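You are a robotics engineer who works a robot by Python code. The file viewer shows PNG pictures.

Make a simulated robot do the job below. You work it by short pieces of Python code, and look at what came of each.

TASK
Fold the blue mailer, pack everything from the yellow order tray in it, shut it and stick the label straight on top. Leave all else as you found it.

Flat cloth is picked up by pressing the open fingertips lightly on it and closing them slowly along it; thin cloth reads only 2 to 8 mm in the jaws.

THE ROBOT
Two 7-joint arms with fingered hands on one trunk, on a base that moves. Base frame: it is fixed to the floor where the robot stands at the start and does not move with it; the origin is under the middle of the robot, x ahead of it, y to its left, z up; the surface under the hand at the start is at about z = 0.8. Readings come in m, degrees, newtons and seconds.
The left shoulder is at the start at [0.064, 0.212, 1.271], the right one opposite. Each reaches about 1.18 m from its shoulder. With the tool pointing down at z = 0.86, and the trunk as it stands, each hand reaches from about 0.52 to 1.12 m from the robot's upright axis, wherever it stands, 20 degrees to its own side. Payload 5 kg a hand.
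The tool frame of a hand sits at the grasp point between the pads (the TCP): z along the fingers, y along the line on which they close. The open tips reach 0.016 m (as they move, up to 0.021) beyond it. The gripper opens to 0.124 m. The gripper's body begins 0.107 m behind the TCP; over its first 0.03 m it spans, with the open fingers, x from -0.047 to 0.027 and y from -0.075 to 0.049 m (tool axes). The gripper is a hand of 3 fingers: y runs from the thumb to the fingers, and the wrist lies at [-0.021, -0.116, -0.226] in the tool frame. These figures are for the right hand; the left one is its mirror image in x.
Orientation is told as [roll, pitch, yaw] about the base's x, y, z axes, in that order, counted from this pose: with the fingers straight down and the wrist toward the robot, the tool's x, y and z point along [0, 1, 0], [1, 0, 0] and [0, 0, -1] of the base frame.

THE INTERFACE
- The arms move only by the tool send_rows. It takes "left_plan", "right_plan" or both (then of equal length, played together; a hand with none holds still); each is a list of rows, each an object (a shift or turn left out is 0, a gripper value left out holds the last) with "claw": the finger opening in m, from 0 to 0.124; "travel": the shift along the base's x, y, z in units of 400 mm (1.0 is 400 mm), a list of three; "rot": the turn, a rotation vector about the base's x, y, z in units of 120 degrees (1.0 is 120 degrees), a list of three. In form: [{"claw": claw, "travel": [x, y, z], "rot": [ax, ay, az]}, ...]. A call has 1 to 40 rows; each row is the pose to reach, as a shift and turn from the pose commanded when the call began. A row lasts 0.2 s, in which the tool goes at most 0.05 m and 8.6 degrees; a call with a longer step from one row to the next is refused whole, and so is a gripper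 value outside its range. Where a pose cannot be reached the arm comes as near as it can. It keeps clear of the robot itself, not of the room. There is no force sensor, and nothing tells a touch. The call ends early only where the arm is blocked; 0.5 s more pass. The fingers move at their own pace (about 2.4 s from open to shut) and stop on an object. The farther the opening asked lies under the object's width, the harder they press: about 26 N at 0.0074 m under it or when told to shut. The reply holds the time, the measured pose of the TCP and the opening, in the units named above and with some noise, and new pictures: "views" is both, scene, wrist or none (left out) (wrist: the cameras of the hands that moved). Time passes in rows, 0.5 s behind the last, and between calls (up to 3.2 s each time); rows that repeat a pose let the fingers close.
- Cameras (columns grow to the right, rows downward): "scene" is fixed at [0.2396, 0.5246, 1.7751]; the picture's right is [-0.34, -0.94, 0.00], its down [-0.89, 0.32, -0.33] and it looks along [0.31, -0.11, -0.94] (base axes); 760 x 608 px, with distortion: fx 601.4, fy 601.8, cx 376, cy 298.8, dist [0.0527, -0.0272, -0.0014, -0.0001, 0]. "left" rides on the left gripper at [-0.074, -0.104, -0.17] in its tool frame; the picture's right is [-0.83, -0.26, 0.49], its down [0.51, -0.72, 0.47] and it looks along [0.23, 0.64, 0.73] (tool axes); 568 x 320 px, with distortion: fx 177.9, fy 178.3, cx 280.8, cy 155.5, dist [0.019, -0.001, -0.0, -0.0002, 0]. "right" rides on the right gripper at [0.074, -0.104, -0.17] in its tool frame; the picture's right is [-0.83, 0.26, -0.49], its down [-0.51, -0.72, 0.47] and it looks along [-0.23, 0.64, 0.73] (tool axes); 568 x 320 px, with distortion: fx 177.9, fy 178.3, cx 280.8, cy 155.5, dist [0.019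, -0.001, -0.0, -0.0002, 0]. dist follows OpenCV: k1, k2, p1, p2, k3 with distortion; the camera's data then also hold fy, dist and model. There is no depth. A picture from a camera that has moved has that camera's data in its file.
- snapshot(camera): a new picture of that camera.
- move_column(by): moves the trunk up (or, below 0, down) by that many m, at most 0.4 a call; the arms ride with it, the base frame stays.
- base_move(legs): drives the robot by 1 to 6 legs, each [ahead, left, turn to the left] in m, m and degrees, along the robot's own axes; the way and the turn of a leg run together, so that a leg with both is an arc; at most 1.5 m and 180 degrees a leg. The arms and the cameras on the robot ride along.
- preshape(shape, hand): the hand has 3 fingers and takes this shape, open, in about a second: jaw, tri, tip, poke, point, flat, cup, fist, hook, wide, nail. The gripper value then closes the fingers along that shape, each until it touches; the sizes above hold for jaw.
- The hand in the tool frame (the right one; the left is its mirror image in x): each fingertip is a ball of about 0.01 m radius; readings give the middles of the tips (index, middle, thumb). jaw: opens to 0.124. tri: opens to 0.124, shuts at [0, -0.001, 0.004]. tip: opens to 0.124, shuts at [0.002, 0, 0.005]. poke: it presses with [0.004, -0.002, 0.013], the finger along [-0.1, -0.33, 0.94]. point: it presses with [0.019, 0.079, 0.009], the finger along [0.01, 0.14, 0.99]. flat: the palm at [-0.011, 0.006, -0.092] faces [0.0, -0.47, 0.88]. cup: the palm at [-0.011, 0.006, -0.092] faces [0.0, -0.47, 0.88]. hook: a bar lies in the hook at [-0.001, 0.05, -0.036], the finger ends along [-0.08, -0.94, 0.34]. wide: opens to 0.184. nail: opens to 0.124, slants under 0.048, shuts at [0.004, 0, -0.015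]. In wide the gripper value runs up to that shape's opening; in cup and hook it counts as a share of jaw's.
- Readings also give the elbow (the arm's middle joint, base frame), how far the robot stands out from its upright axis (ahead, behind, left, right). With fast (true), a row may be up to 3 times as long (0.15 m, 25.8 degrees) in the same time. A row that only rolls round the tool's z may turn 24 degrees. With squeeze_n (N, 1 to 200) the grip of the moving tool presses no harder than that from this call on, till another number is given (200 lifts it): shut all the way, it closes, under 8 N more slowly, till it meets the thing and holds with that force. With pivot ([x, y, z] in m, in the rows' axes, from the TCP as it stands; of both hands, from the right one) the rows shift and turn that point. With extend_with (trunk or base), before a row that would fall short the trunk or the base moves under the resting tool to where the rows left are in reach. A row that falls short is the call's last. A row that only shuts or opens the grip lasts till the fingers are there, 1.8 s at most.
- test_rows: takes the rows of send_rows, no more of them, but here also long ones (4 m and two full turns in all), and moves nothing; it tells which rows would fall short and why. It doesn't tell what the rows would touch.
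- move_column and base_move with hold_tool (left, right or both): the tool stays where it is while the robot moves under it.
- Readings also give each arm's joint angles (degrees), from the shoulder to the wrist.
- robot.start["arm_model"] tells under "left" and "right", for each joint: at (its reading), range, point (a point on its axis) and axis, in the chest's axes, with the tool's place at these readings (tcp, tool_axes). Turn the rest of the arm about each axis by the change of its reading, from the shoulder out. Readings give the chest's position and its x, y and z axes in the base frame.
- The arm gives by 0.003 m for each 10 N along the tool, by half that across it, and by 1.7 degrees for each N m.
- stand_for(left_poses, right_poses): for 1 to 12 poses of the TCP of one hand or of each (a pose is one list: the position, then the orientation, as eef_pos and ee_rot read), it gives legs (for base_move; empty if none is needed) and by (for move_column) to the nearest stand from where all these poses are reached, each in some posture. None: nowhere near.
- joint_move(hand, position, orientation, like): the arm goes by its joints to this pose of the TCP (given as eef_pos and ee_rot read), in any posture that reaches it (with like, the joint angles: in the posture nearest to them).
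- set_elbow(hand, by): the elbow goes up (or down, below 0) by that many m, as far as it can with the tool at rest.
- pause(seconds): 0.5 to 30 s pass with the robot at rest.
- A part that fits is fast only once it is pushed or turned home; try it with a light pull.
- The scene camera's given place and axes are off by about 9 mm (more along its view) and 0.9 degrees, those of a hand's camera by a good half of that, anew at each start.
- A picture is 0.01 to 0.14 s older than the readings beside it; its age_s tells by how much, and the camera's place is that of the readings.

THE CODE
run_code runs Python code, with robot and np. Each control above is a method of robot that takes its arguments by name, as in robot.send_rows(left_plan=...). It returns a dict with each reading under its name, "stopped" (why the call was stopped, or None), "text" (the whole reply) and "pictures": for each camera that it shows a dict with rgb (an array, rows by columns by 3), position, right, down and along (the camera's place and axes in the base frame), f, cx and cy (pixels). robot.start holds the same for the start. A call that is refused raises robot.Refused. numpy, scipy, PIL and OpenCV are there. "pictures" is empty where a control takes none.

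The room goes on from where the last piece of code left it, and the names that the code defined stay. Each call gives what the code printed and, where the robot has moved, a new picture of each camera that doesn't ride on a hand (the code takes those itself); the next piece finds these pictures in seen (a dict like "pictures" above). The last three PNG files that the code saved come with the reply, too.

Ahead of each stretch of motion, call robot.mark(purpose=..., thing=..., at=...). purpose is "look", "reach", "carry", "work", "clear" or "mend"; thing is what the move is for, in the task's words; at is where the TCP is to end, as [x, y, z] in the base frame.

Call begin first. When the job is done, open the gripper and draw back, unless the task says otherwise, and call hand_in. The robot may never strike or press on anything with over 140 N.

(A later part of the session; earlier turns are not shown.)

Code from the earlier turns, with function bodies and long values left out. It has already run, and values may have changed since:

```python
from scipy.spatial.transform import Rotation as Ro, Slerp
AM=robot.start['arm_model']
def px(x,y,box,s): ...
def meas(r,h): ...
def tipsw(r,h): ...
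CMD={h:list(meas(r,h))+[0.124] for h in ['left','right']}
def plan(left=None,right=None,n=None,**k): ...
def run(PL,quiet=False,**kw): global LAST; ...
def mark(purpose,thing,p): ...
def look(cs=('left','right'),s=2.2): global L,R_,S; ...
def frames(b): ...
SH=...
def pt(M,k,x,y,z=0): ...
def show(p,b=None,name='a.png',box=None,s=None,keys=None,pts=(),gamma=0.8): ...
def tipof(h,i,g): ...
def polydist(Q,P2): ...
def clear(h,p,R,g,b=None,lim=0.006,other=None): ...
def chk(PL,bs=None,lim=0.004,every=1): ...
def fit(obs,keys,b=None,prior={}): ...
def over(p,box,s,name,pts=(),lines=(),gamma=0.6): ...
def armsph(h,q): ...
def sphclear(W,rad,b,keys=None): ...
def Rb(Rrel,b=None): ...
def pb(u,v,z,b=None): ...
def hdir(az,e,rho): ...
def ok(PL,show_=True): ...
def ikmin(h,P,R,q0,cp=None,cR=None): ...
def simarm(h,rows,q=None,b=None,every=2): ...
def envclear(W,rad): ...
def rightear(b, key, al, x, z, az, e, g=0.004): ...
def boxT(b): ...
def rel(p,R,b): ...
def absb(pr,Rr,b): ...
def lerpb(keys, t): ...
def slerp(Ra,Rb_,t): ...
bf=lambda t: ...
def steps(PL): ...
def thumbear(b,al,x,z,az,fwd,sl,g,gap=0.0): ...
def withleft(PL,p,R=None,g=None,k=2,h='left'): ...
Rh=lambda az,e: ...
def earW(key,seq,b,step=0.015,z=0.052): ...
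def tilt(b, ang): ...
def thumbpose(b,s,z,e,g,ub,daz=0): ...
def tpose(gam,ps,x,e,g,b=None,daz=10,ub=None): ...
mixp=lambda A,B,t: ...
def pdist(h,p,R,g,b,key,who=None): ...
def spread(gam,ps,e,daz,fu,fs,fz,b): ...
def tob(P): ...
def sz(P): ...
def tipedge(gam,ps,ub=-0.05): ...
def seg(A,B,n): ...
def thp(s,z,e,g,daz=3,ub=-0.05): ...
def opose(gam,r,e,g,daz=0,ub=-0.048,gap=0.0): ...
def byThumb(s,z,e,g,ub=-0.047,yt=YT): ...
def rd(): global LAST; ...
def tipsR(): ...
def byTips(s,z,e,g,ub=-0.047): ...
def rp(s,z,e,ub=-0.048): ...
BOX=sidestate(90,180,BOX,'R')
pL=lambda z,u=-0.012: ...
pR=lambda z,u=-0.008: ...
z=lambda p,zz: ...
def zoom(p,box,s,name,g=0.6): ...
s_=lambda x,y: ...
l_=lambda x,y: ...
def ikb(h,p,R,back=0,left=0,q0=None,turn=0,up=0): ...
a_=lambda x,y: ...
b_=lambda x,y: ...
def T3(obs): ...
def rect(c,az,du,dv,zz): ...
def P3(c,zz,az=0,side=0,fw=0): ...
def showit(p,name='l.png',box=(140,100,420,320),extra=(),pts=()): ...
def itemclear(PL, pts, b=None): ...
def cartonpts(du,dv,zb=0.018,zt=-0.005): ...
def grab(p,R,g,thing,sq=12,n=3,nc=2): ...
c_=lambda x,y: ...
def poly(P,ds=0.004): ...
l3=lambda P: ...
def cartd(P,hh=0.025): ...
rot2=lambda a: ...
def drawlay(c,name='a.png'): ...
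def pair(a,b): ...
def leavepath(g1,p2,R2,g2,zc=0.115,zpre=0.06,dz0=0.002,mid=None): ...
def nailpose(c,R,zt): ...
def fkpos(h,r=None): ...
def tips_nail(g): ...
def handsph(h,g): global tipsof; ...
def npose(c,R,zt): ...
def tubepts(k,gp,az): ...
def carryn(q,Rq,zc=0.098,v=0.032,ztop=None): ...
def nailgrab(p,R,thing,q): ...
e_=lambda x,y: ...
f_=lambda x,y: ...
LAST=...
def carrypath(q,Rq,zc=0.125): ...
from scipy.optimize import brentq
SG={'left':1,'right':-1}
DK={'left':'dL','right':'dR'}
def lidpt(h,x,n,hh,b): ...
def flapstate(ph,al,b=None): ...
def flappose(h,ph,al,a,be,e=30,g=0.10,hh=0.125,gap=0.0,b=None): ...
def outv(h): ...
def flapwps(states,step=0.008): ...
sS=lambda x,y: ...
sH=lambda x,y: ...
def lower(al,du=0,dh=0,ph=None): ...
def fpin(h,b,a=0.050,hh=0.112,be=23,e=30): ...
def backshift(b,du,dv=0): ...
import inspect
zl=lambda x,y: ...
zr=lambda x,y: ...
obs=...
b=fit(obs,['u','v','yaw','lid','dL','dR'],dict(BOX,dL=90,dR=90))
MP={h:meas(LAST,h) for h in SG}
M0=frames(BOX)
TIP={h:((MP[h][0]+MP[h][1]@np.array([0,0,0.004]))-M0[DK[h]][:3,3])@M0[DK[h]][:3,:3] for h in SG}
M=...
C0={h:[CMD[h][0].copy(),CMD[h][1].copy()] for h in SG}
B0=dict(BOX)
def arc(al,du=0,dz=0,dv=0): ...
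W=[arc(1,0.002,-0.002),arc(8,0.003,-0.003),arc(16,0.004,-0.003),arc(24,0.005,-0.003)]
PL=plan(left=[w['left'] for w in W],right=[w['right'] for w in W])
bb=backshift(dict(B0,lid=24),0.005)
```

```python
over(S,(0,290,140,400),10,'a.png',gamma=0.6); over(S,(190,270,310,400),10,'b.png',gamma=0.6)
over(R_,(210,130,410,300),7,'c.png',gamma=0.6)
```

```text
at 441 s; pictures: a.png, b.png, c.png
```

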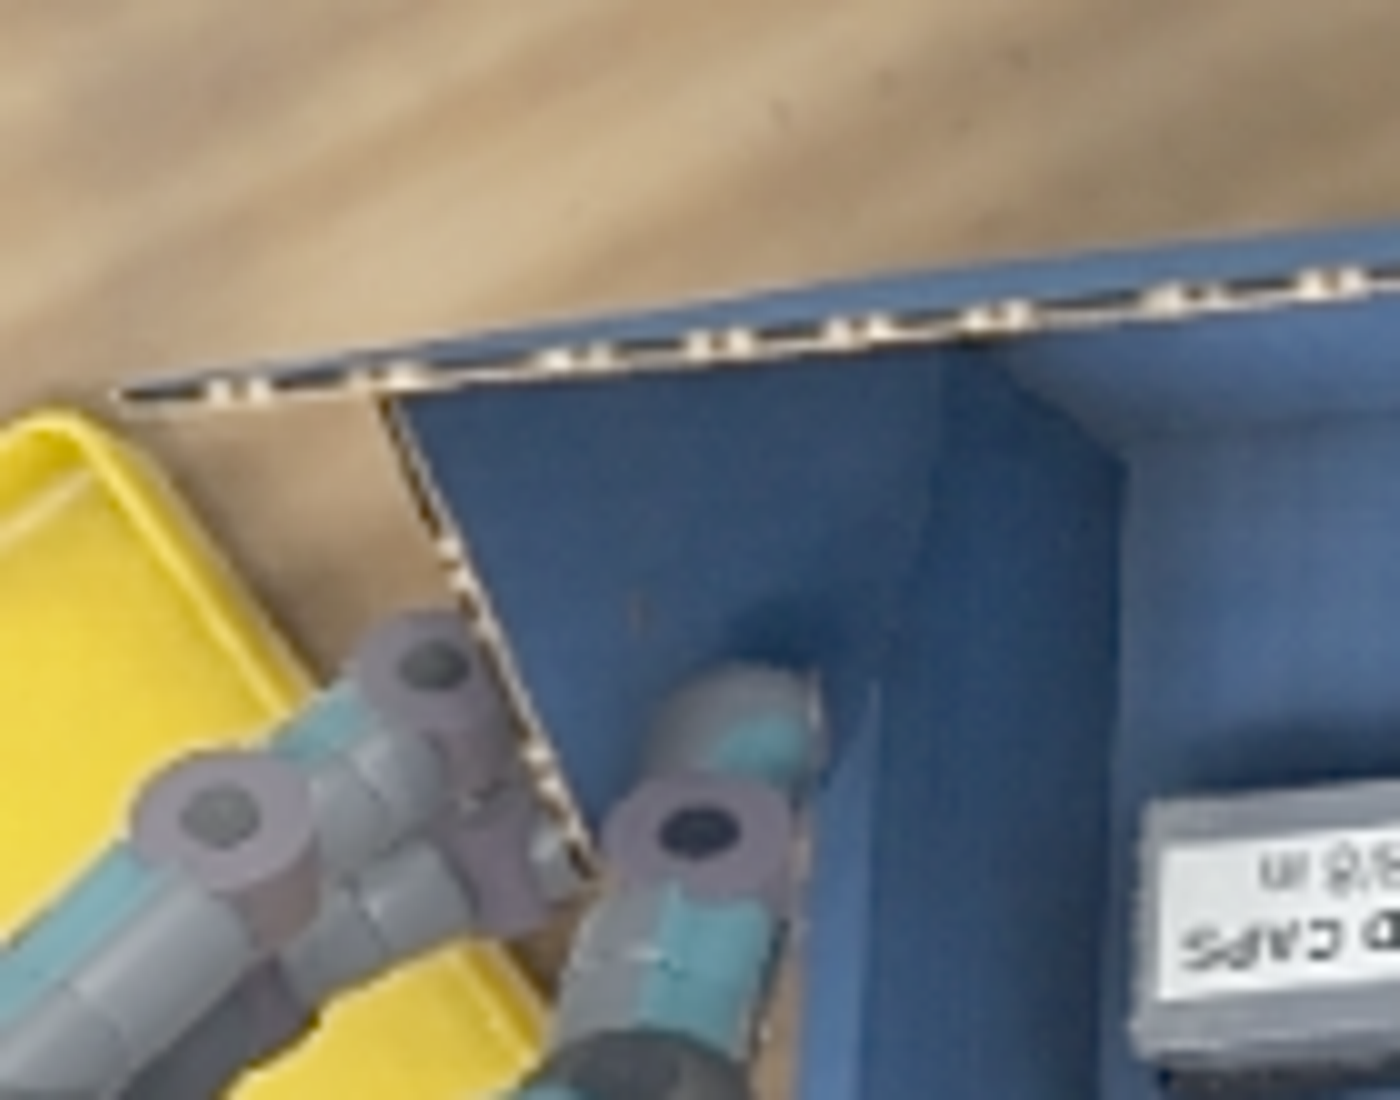

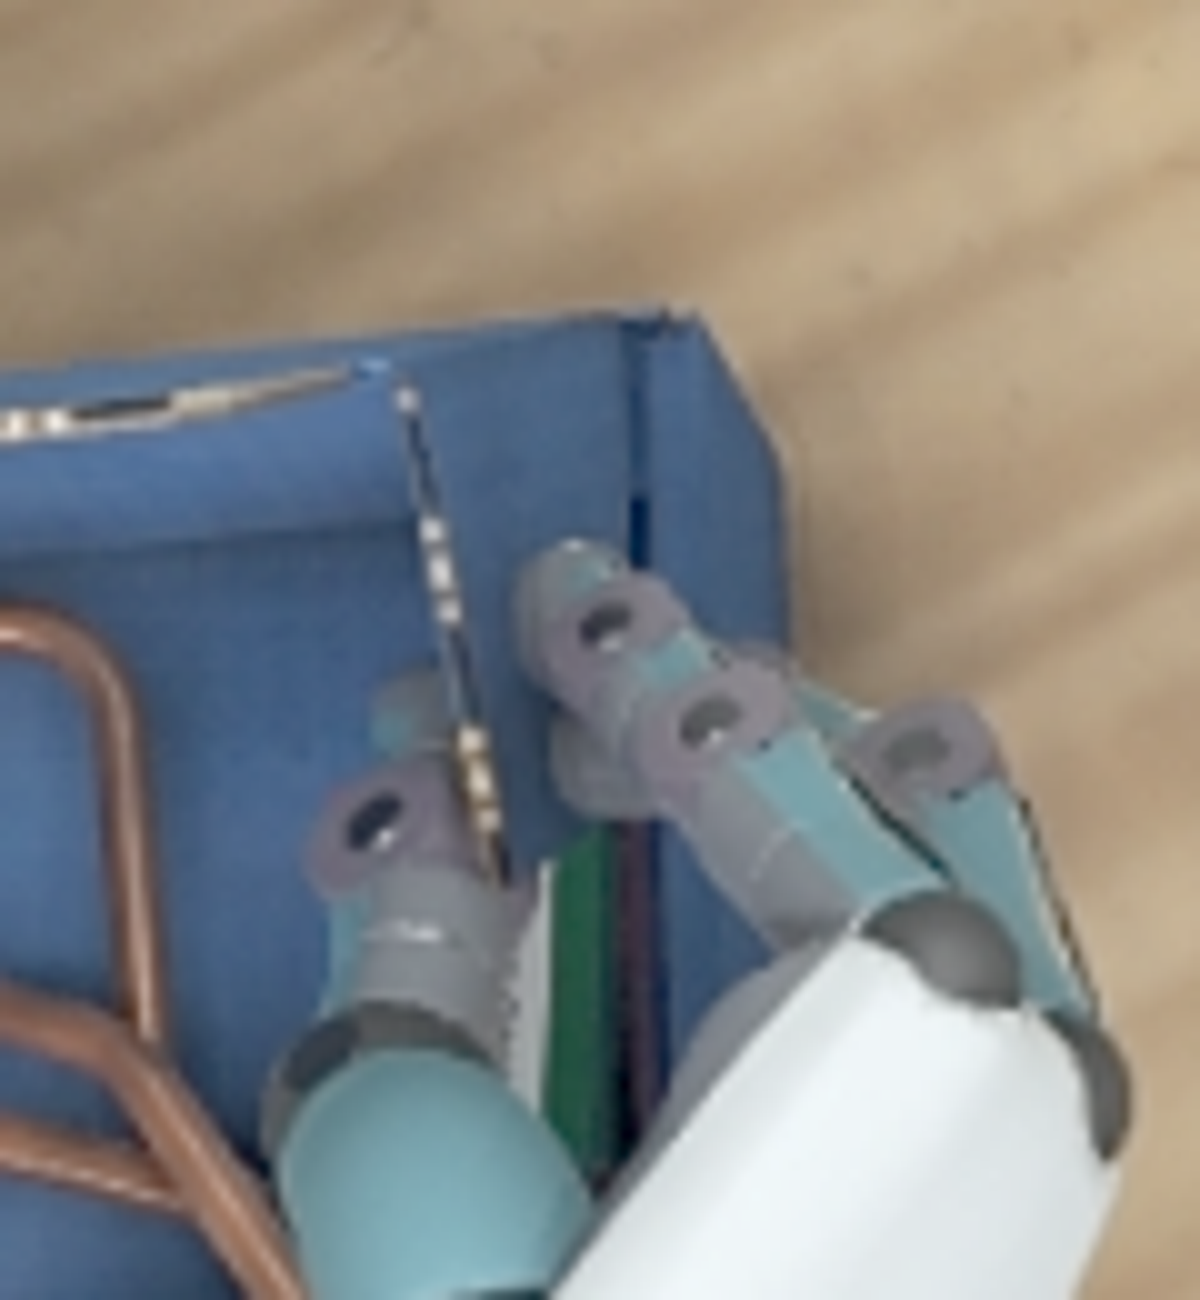

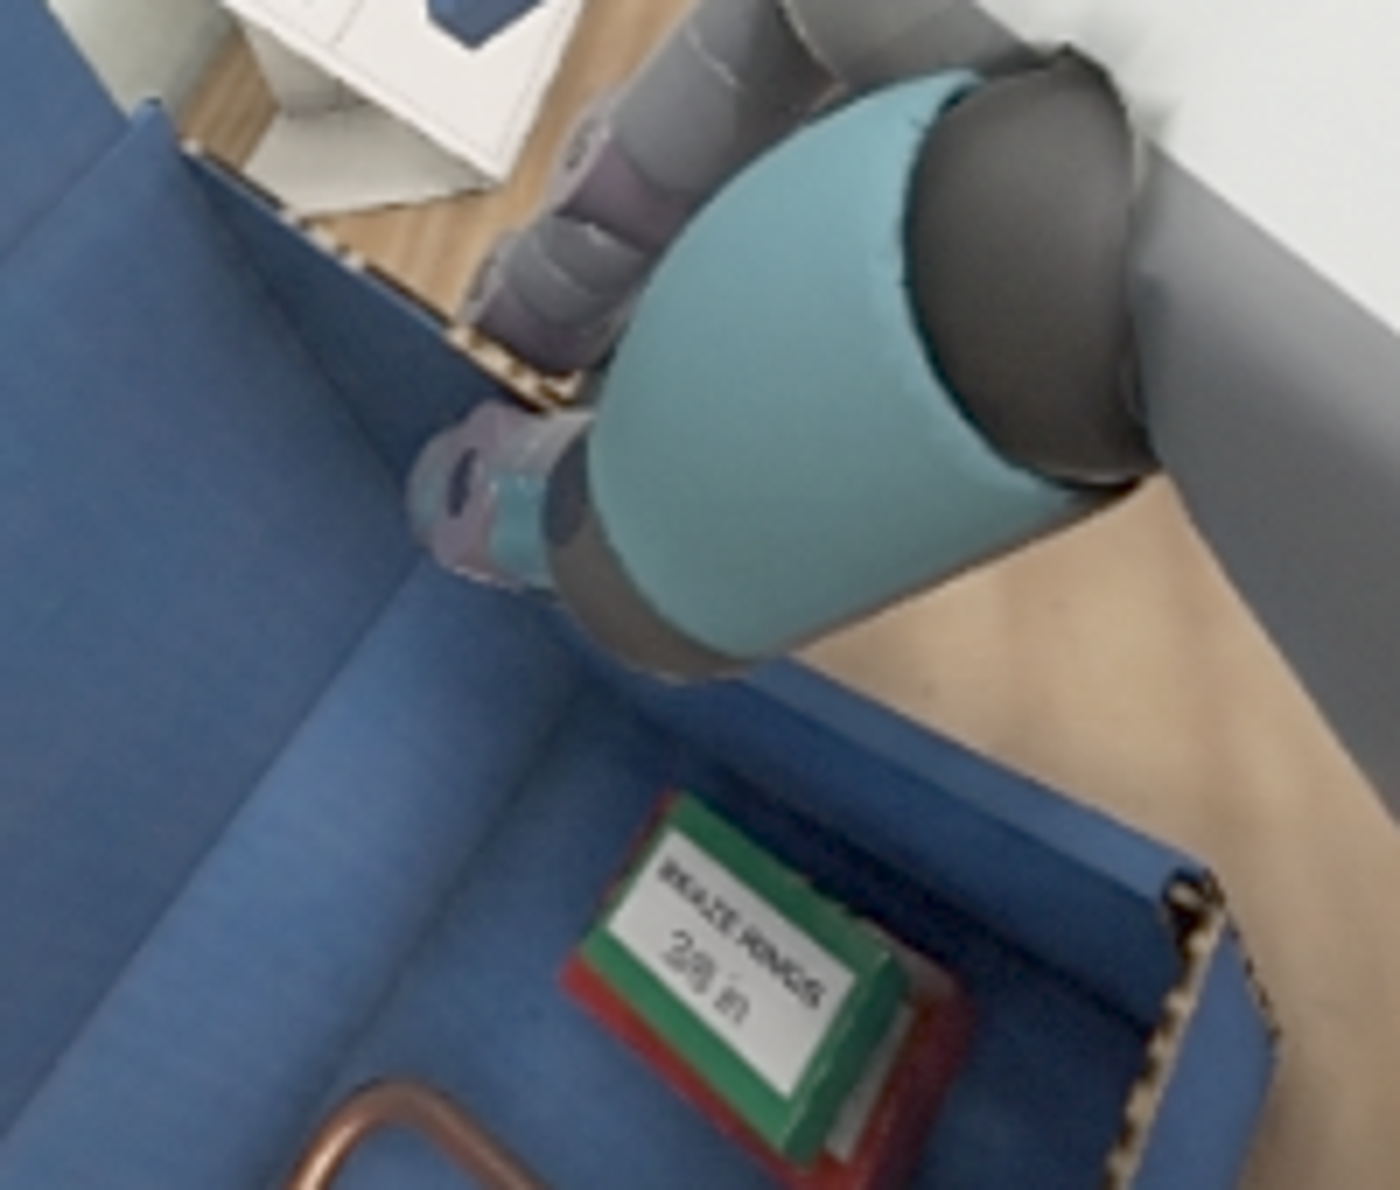

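```python
W=[arc(32,0.006,-0.003),arc(40,0.006,-0.003),arc(49,0.006,-0.003)]
PL=plan(left=[w['left'] for w in W],right=[w['right'] for w in W]); print(len(PL['left']),ok(PL))
for h in SG: simarm(h,PL[h],b=dict(BOX,lid=48),every=4)
chk(PL,lambda t:backshift(dict(B0,lid=23+25*t),0.005),every=4)
```

```text
every row is in reach
8 True
0 [0.154 0.279 0.156] [ 39  31 -26 122  -4 -65 112] 0.0 0.0 el [-0.34  0.66  0.07] env 62 box 158
4 [0.142 0.285 0.134] [ 36  31 -26 123  -6 -63 113] 0.0 0.0 el [-0.36  0.67  0.07] env 52 box 176
7 [0.135 0.288 0.116] [ 34  32 -26 122  -8 -61 114] 0.0 0.0 el [-0.37  0.67  0.07] env 43 box 188
0 [0.051 0.072 0.157] [ 38   7 -38 121 -49 -98 124] 0.0 0.0 el [-0.45 -0.02  0.01] env 89 box 133
4 [0.039 0.078 0.135] [ 36   7 -39 121 -50 -97 126] 0.0 0.0 el [-0.47 -0.02  0.01] env 82 box 151
7 [0.032 0.081 0.117] [ 34   8 -40 120 -51 -96 128] 0.0 0.0 el [-0.48 -0.02  0.01] env 74 box 164
0 {'left': {'dL': ('index', -9)}, 'right': {'dR': ('index', -10)}}
4 {'left': {'dL': ('index', -9)}, 'right': {'dR': ('index', -10)}}
7 {'left': {'dL': ('index', -9)}, 'right': {'dR': ('index', -10)}}
at 441 s; pictures: scene
```

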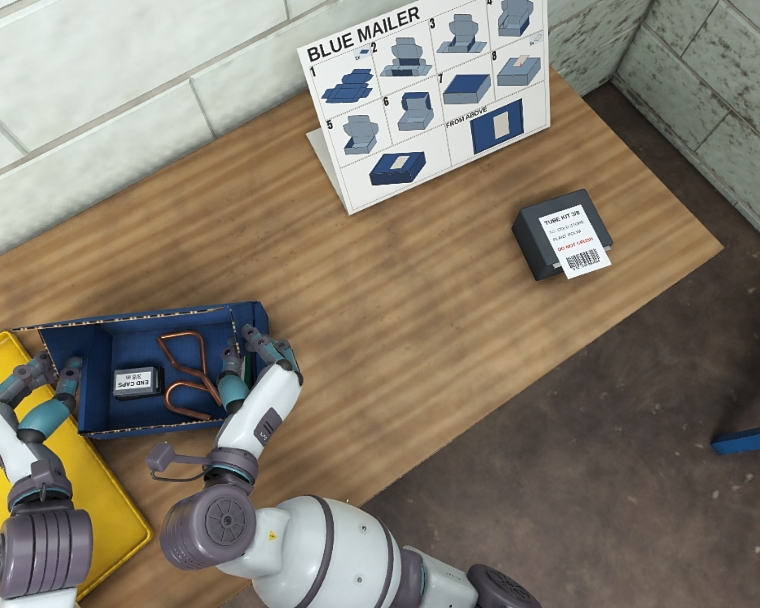

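```python
mark('work','blue mailer lid',W[-1]['right'][0]); run(PL)
look(()); bb=backshift(dict(B0,lid=47),0.005)
show(S,bb,'a.png',(0,230,360,520)); show(L,bb,'b.png'); show(R_,bb,'c.png')
```

```text
["left joints allow a turn about the tool's z of: [330.0, -100.0]", "right joints allow a turn about the tool's z of: [90.0, -360.0]"]
t 443.4 stopped None
left pos [0.1367 0.2913 0.1206] err mm [1.7 2.8 5. ] rot err [-0.  -1.1  1.4] w 0.0 q [33.9, 31.0, -25.3, 122.4, -9.5, -61.3, 115.2] elbow [-0.38  0.67  0.06]
   tips [[0.1499, 0.2935, 0.1211], [0.1392, 0.2983, 0.1044], [0.1299, 0.2825, 0.1183]]
right pos [0.0301 0.0767 0.1192] err mm [-1.8 -4.6  2.2] rot err [-0.3 -0.4 -1.4] w 0.0 q [34.4, 7.5, -39.7, 120.1, -52.5, -96.6, 128.4] elbow [-0.48 -0.01  0.  ]
   tips [[0.0418, 0.0651, 0.1265], [0.0257, 0.0711, 0.1043], [0.0362, 0.086, 0.1227]]
at 443 s; pictures: scene, a.png, b.png, c.png
```

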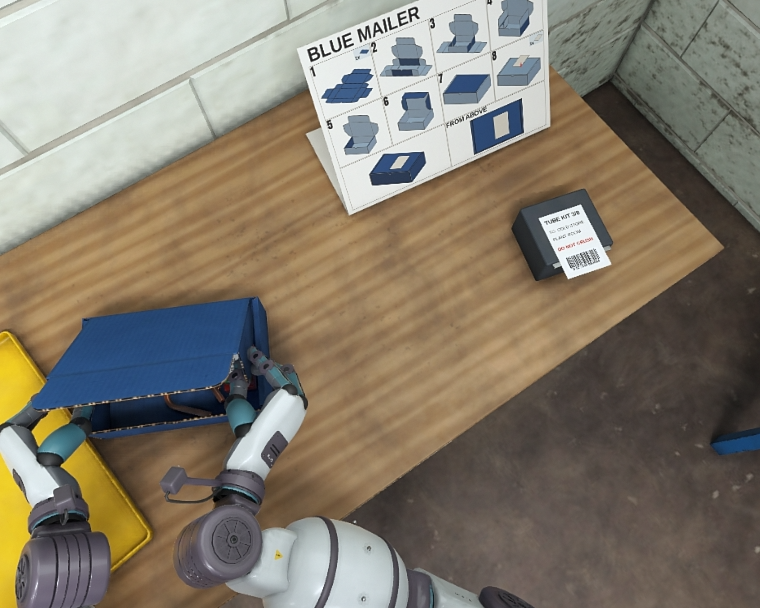

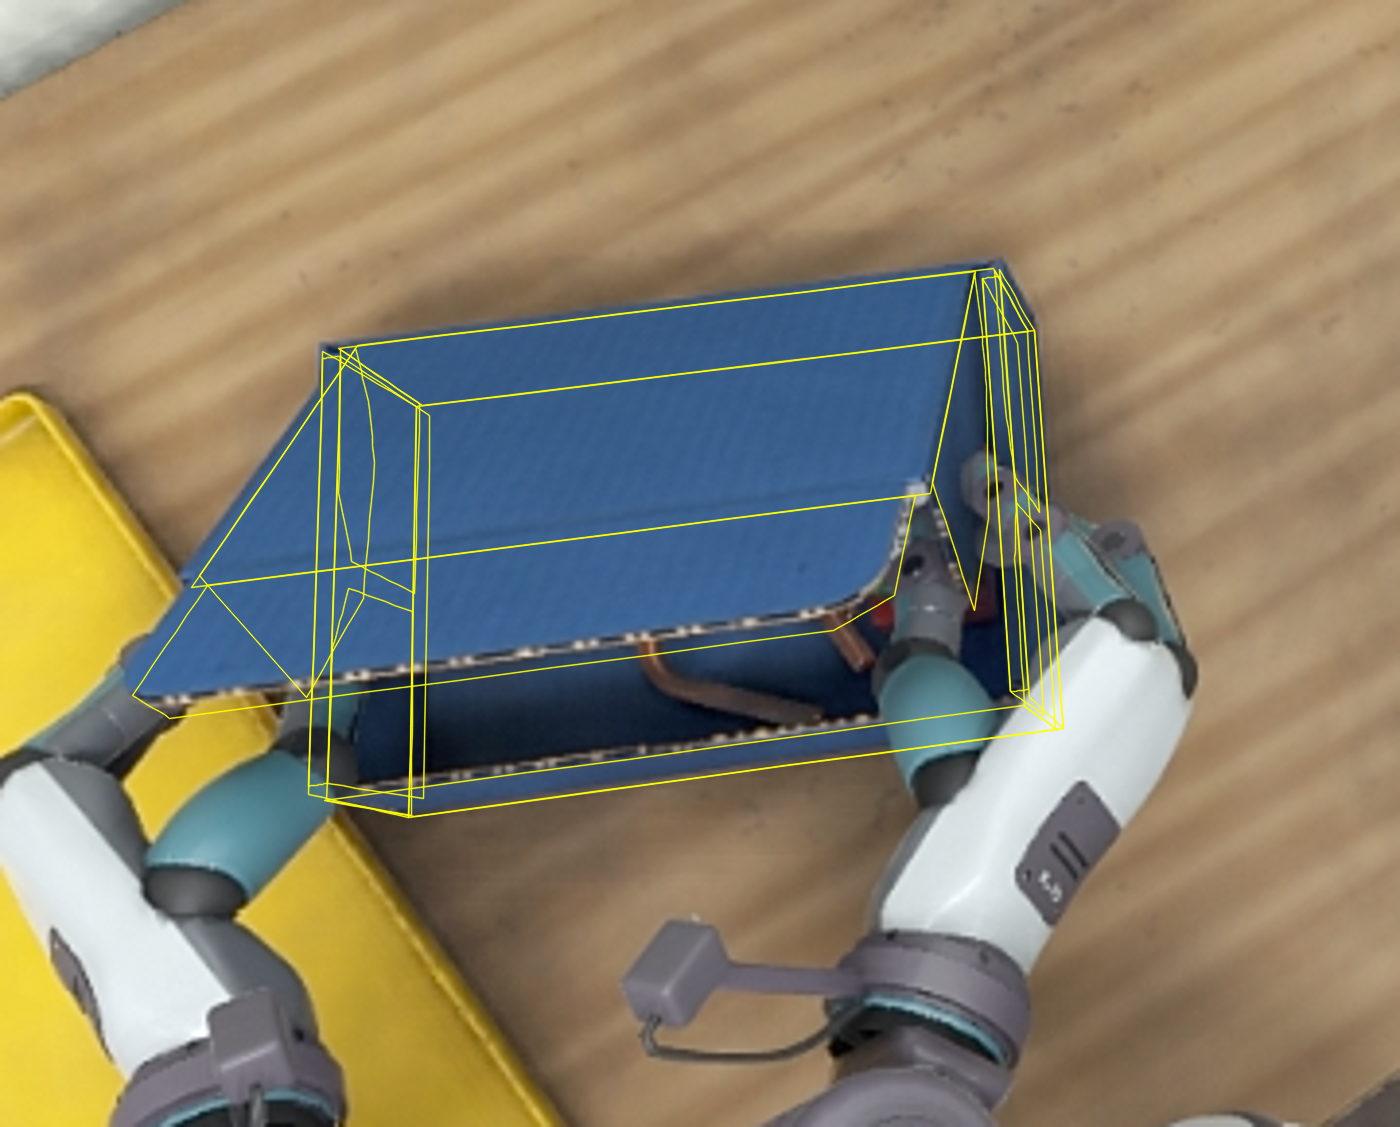

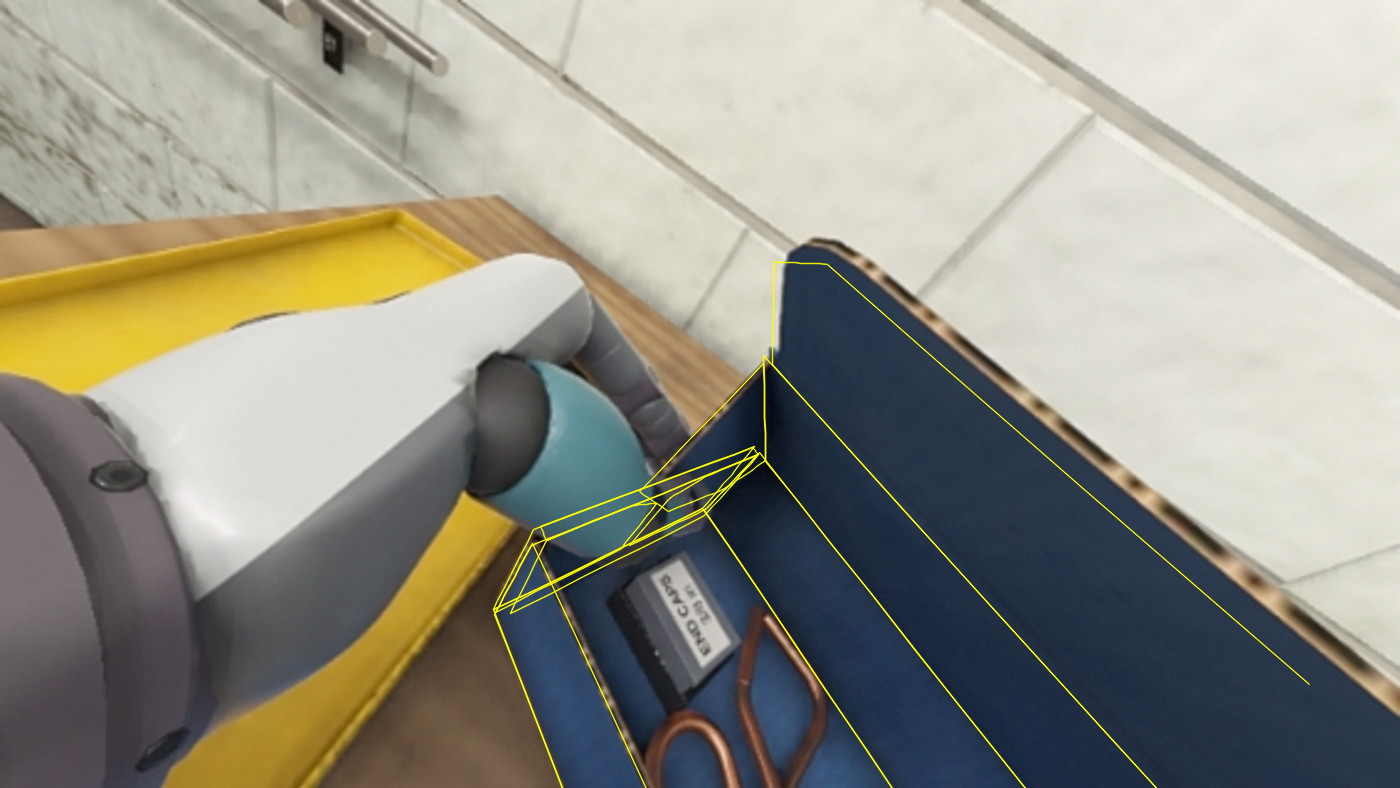

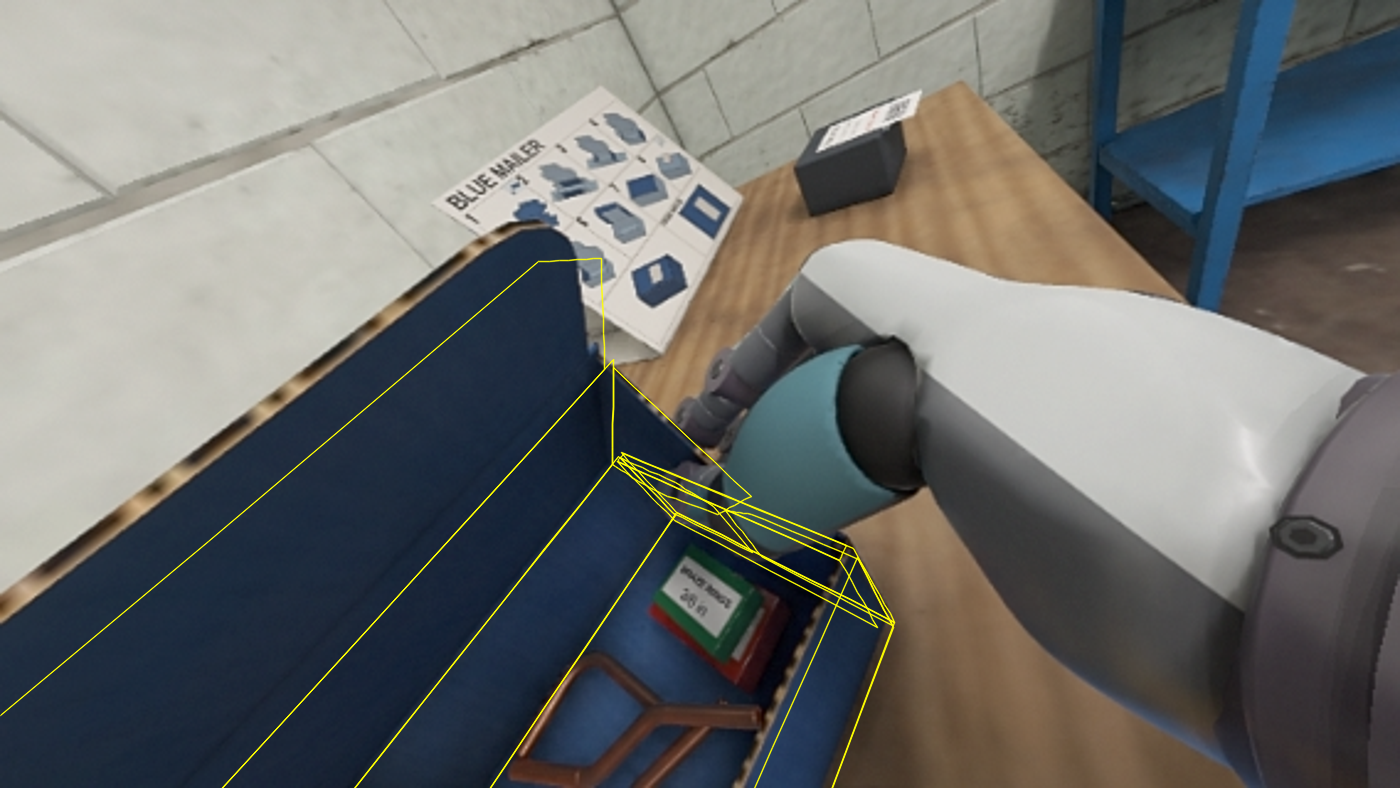

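```python
s2=lambda x,y:px(x,y,(0,230,360,520),1400/360)
obs=[(S,('lid',0.171,0.123),s2(180,578)),(S,('lid',0.171,-0.123),s2(925,478)),
(S,('oL',0.081,-0.087),s2(322,347)),(S,('oR',0.081,0.087),s2(1001,262)),
(L,('lid',0.171,0.123),sH(770,349)),(R_,('lid',0.171,-0.123),sH(593,345)),(R_,('oR',0.081,-0.087),sH(845,533)),
(L,('base',-0.087,0.132),sH(495,608)),(R_,('base',-0.087,-0.132),sH(888,625))]
b=fit(obs,['u','v','yaw','lid'],dict(BOX,lid=46,dL=91,dR=91)); BOX.update(b)
pL,RL=meas(LAST,'left')
for ta in range(40,100,5):
    print(ta,[ (round(x[0]*1000),x[1],(x[2]*1000).round().tolist()) for x in [pdist('left',pL,RL,0,dict(BOX,tuck=ta),'tuck')]])
C,rad,nm=handsph('left',0.0)
for c,r,n in zip(C,rad,nm): 
    if n in('thumb','cam','heel'): print(n,(tob(pL+RL@c)*1000).round(),round(r*1000))
print(set(nm))
```

```text
{'u': 0.1121, 'v': 0.172, 'yaw': -25.9, 'lid': 45.5} res [0.5 1.7 0.9 1.5 2.2 2.7 4.2 0.8 3. ]
40 [(23, 'thumb', [91.0, 117.0, 38.0])]
45 [(17, 'thumb', [90.0, 114.0, 32.0])]
50 [(12, 'thumb', [88.0, 112.0, 27.0])]
55 [(7, 'thumb', [90.0, 112.0, 20.0])]
60 [(2, 'thumb', [88.0, 110.0, 15.0])]
65 [(-2, 'thumb', [86.0, 107.0, 12.0])]
70 [(-6, 'thumb', [84.0, 105.0, 8.0])]
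75 [(-10, 'thumb', [83.0, 103.0, 5.0])]
80 [(-13, 'thumb', [81.0, 100.0, 3.0])]
85 [(-13, 'thumb', [78.0, 100.0, 1.0])]
90 [(-15, 'thumb', [76.0, 100.0, 1.0])]
95 [(-15, 'thumb', [75.0, 99.0, 0.0])]
thumb [-138.  124.  180.] 22
thumb [-134.  121.  177.] 22
thumb [-129.  119.  174.] 21
thumb [-125.  117.  172.] 21
thumb [-121.  114.  169.] 20
thumb [-117.  112.  166.] 20
thumb [-113.  110.  163.] 20
thumb [-109.  107.  161.] 19
thumb [-104.  105.  158.] 19
thumb [-100.  103.  155.] 18
thumb [-96. 100. 153.] 18
thumb [-96. 100. 153.] 16
thumb [-90. 100. 150.] 16
thumb [-85. 100. 147.] 15
thumb [-79.  99. 144.] 14
thumb [-74.  99. 141.] 14
thumb [-68.  98. 138.] 14
thumb [-62.  98. 135.] 13
thumb [-62.  98. 135.] 13
thumb [-57. 100. 133.] 13
thumb [-52. 101. 130.] 12
thumb [-47. 103. 128.] 12
thumb [-41. 104. 126.] 12
thumb [-36. 106. 123.] 12
thumb [-31. 107. 121.] 12
cam [-212.   99.  221.] 8
cam [-209.   96.  225.] 8
cam [-207.   93.  229.] 8
cam [-204.   90.  234.] 8
cam [-202.   87.  238.] 8
cam [-199.   84.  242.] 8
cam [-197.   81.  246.] 8
cam [-194.   77.  250.] 8
cam [-192.   74.  254.] 8
cam [-189.   71.  258.] 8
cam [-187.   68.  262.] 8
cam [-184.   65.  267.] 8
cam [-182.   62.  271.] 8
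cam [-183.   60.  271.] 18
heel [-162.  150.  167.] 28
heel [-176.  129.  169.] 30
heel [-138.  167.  164.] 24
heel [-113.  179.  157.] 20
{'index', 'wrist', 'thumb', 'cam', 'palm', 'heel', 'middle'}
at 443 s; pictures: none, as the robot has not moved
```

```python
LL=0.171
src=inspect.getsource(frames).replace("(0.169,0,0)","(LL,0,0)"); exec(src)
SH['lid']=[(0,-0.123),(LL,-0.123),(LL,0.123),(0,0.123)]
print(AM['left']['range'],AM['right']['range'])
M=frames(BOX); print(tob(pt(M,'tuck',0.06,0.05,-0.01)))
def thumbpose(b,d,e,az=18,v=-0.03,g=0.042,gap=0.0):
    R=Rb(hdir(az,e,0),b); M=frames(b); c=pt(M,'tuck',d,-v if tob(pt(M,'tuck',0,0.1))[1]<0 else v,-(0.0125+gap))
    return c-R@tipof('right',2,g),R,g
q=LAST['right_joint angles']
for al,ta,d,e in [(45.5,0,0.066,75),(45.5,30,0.061,70),(45.5,60,0.056,66),(45.5,85,0.052,62),(46,106,0.048,58),(58,106,0.048,46),(70,106,0.048,34)]:
    bb=dict(BOX,lid=al,tuck=ta); P=thumbpose(bb,d,e); q,er,err,el=ikmin('right',P[0],P[1],q)
    print(al,ta,tob(P[0]).round(3),q.round(0),round(er,4),el.round(2),clear('right',*P,bb,0.02,CMD['left'] if ta<=60 else None))
```

```text
[[-66.0, 170.0], [-23.0, 147.0], [-147.0, 147.0], [2.0, 144.0], [-164.0, 164.0], [-115.0, 115.0], [-172.0, 172.0]] [[-66.0, 170.0], [-23.0, 147.0], [-147.0, 147.0], [2.0, 144.0], [-164.0, 164.0], [-115.0, 115.0], [-172.0, 172.0]]
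[-0.06769775  0.05        0.2519698 ]
45.5 0 [-0.042 -0.021  0.269] [  72.   17.  -45.  124.   10. -107.   49.] 0.0 [-0.25 -0.13  0.17] {'tuck': ('thumb', 0)}
45.5 30 [-0.061 -0.021  0.244] [  68.   19.  -49.  128.    3. -103.   52.] 0.0 [-0.28 -0.14  0.15] {'tuck': ('thumb', 0)}
45.5 60 [-0.064 -0.021  0.216] [ 65.  21. -53. 128.  -4. -98.  54.] 0.0 [-0.3  -0.16  0.14] {'lid': ('middle', 11), 'tuck': ('thumb', 0)}
45.5 85 [-0.055 -0.022  0.196] [ 63.  23. -55. 128.  -9. -93.  56.] 0.0 [-0.32 -0.17  0.13] {'lid': ('index', -6), 'tuck': ('index', -6)}
46 106 [-0.044 -0.022  0.184] [ 61.  25. -56. 127. -13. -88.  58.] 0.0 [-0.33 -0.18  0.12] {'lid': ('index', -4), 'tuck': ('thumb', 0)}
58 106 [-0.062 -0.024  0.155] [ 56.  28. -63. 127. -33. -80.  67.] 0.0 [-0.38 -0.19  0.1 ] {'lid': ('index', -3), 'tuck': ('thumb', 1)}
70 106 [-0.074 -0.025  0.122] [ 52.  30. -69. 122. -53. -74.  79.] 0.0 [-0.41 -0.2   0.09] {'F': ('thumb', 1), 'lid': ('index', -2), 'tuck': ('thumb', 1)}
at 443 s; pictures: none, as the robot has not moved
```

```python
qL=LAST['left_joint angles']; res=[]
stR=[(45.5,60,0.056,68),(46,106,0.048,62),(70,106,0.048,38)]
def backstop(az,e,rho,v,zz,g=0.0,b=None,gap=0.0):
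    b=BOX if b is None else b; R=Rb(hdir(az,e,rho),b)
    pose=lambda u:pb(u,v,zz,b)-R@np.array([0,0,0.004])
    f=lambda u:min(pdist('left',pose(u),R,g,b,k)[0] for k in ['B','lid'])-gap
    us=np.arange(0.22,0.08,-0.004); i=next((i for i,u in enumerate(us) if f(u)<0),None)
    if not i: return None
    u=brentq(f,us[i],us[i-1]); return pose(u),R,g,u
for az in [-20,-40,-60,-80,-100]:
  for e in [45,60,75,90]:
    for rho in [0,30,60,90]:
        o=backstop(az,e,rho,-0.01,0.06)
        if o is None: continue
        p,R,g,u=o; q,er,err,el=ikmin('left',p,R,qL)
        if er>0.001 or err>0.5: continue
        k=min(['B','lid'],key=lambda k:pdist('left',p,R,g,BOX,k)[0]); d,who,Q=pdist('left',p,R,g,BOX,k)
        C,rad,nm=handsph('left',g); Wl=C@R.T+p; A,ra=armsph('left',q); Wa=np.r_[Wl,A]; rr=np.r_[rad,ra]; dh=9
        for al,ta,d_,e_ in stR:
            P=thumbpose(dict(BOX,lid=al,tuck=ta),d_,e_); C2,r2,_=handsph('right',P[2]); W2=C2@P[1].T+P[0]
            dh=min(dh,(np.linalg.norm(Wa[:,None]-W2[None],axis=2)-rr[:,None]-r2[None]).min())
        rot=np.degrees(Ro.from_matrix(R@CMD['left'][1].T).magnitude())
        da=sphclear(A,ra,dict(BOX,tuck=60)).min()
        if dh>0.02 and u<0.125 and da>0.01: res.append((round(rot),az,e,rho,round(u,3),k,who,(Q*1000).round().tolist(),round(dh*1000),round(da*1000),round(envclear(A,ra).min()*1000),q.round(0).tolist(),el.round(2).tolist()))
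for r in sorted(res): print(r)
```

```text
(122, -100, 45, 30, 0.116, 'lid', 'thumb', [-12.0, 65.0, -15.0], 126, 15, 69, [87.0, 14.0, -64.0, 30.0, -39.0, 82.0, 99.0], [-0.08, 0.47, 0.27])
(128, -100, 60, 30, 0.113, 'lid', 'thumb', [-9.0, 39.0, -12.0], 112, 19, 116, [90.0, 21.0, -73.0, 47.0, -45.0, 70.0, 105.0], [-0.07, 0.52, 0.29])
(131, -80, 45, 0, 0.123, 'lid', 'thumb', [-9.0, 72.0, -18.0], 109, 25, 60, [84.0, 17.0, -61.0, 38.0, -39.0, 78.0, 80.0], [-0.09, 0.5, 0.25])
(137, -80, 60, 0, 0.115, 'B', 'thumb', [84.0, 44.0, -15.0], 93, 24, 110, [88.0, 23.0, -70.0, 51.0, -46.0, 69.0, 90.0], [-0.08, 0.54, 0.28])
(144, -80, 75, 0, 0.11, 'lid', 'thumb', [-9.0, 27.0, -11.0], 82, 27, 160, [95.0, 24.0, -81.0, 58.0, -54.0, 63.0, 101.0], [-0.07, 0.55, 0.33])
(161, -100, 75, 0, 0.11, 'lid', 'index', [-7.0, -21.0, -9.0], 85, 19, 163, [97.0, 13.0, -80.0, 38.0, -53.0, 86.0, 81.0], [-0.05, 0.46, 0.33])
(168, -100, 90, 0, 0.111, 'B', 'index', [83.0, -29.0, -11.0], 62, 42, 202, [102.0, 15.0, -89.0, 49.0, -60.0, 78.0, 90.0], [-0.05, 0.47, 0.37])
at 443 s; pictures: none, as the robot has not moved
```

```python
RS=[]
for al,ta,d_,e_ in stR:
    P=thumbpose(dict(BOX,lid=al,tuck=ta),d_,e_,v=-0.02); C2,r2,_=handsph('right',P[2]); RS.append((C2@P[1].T+P[0],r2))
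res=[]
for g,v in [(0.0,0.02),(0.10,0.04)]:
 for az in [-30,-45,-60,-75,-90]:
  for e in [30,45,60,75,90]:
    for rho in [-20,0,30,60,90]:
        o=backstop(az,e,rho,v,0.055,g)
        if o is None: continue
        p,R,g,u=o
        C,rad,nm=handsph('left',g); Wl=C@R.T+p; M=frames(BOX)
        D=np.min([polydist((Wl-M[k][:3,3])@M[k][:3,:3],SH[k])-rad-0.001 for k in ['B','lid']],axis=0)
        cont={n:tob(Wl[np.where(np.array(nm)==n,D,9).argmin()])[1:].round(3).tolist() for n in set(nm) if np.where(np.array(nm)==n,D,9).min()<0.004}
        if min(c[0] for c in cont.values())>0.04 or any(n in cont for n in ['wrist','cam','palm','heel']) or Wl[:,2].min()<0.02: continue
        q,er,err,el=ikmin('left',p,R,qL)
        if er>0.001 or err>0.5: continue
        A,ra=armsph('left',q); Wa=np.r_[Wl,A]; rr=np.r_[rad,ra]
        dh=min((np.linalg.norm(Wa[:,None]-W2[None],axis=2)-rr[:,None]-r2[None]).min() for W2,r2 in RS)
        rot=np.degrees(Ro.from_matrix(R@CMD['left'][1].T).magnitude())
        da=sphclear(np.r_[A,Wl[np.isin(nm,['wrist','cam'])]],np.r_[ra,rad[np.isin(nm,['wrist','cam'])]],dict(BOX,tuck=60)).min()
        if dh>0.02 and da>0.008: res.append((round(rot),g,az,e,rho,round(u,3),cont,round(dh*1000),round(da*1000),round(envclear(Wa,rr).min()*1000),q.round(0).tolist(),el.round(2).tolist()))
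for r in sorted(res,key=lambda r:r[0]): print(r)
```

```text
(145, 0.0, -75, 45, -20, 0.118, {'index': [0.021, 0.083], 'thumb': [0.106, 0.088]}, 102, 34, 35, [87.0, 14.0, -61.0, 28.0, -41.0, 90.0, 62.0], [-0.08, 0.47, 0.27])
(145, 0.0, -90, 60, 0, 0.108, {'index': [0.013, 0.079], 'thumb': [0.08, 0.084]}, 100, 27, 39, [91.0, 17.0, -70.0, 35.0, -46.0, 85.0, 80.0], [-0.07, 0.49, 0.29])
(145, 0.1, -90, 60, 0, 0.108, {'index': [-0.012, 0.085], 'thumb': [0.131, 0.088]}, 107, 40, 14, [91.0, 16.0, -69.0, 32.0, -46.0, 88.0, 78.0], [-0.07, 0.49, 0.3])
(151, 0.0, -75, 60, -20, 0.113, {'index': [0.014, 0.083]}, 91, 32, 39, [90.0, 19.0, -69.0, 42.0, -47.0, 81.0, 73.0], [-0.07, 0.51, 0.29])
(151, 0.1, -75, 60, -20, 0.115, {'index': [-0.012, 0.081]}, 100, 44, 16, [91.0, 19.0, -69.0, 38.0, -47.0, 83.0, 71.0], [-0.07, 0.51, 0.29])
(152, 0.0, -90, 75, 0, 0.108, {'index': [0.006, 0.083], 'thumb': [0.061, 0.082]}, 90, 31, 42, [96.0, 20.0, -79.0, 47.0, -53.0, 77.0, 89.0], [-0.06, 0.51, 0.33])
(152, 0.1, -90, 75, 0, 0.108, {'index': [-0.017, 0.077], 'thumb': [0.115, 0.079]}, 96, 42, 29, [96.0, 20.0, -78.0, 45.0, -53.0, 78.0, 87.0], [-0.06, 0.52, 0.33])
(157, 0.0, -75, 75, -20, 0.112, {'index': [0.007, 0.082]}, 85, 32, 42, [96.0, 20.0, -79.0, 48.0, -54.0, 76.0, 83.0], [-0.06, 0.52, 0.33])
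(157, 0.1, -75, 75, -20, 0.115, {'index': [-0.016, 0.082]}, 94, 42, 30, [96.0, 20.0, -78.0, 45.0, -54.0, 79.0, 81.0], [-0.06, 0.51, 0.33])
(170, 0.0, -90, 75, -20, 0.115, {'index': [0.01, 0.082]}, 68, 28, 42, [98.0, 9.0, -79.0, 27.0, -55.0, 94.0, 66.0], [-0.05, 0.42, 0.34])
(177, 0.0, -90, 90, -20, 0.115, {'index': [0.002, 0.084]}, 62, 46, 44, [102.0, 11.0, -88.0, 38.0, -60.0, 87.0, 77.0], [-0.05, 0.44, 0.37])
(177, 0.1, -90, 90, -20, 0.129, {'index': [-0.016, 0.08]}, 57, 53, 44, [102.0, 7.0, -87.0, 28.0, -61.0, 91.0, 71.0], [-0.05, 0.4, 0.37])
at 443 s; pictures: none, as the robot has not moved
```

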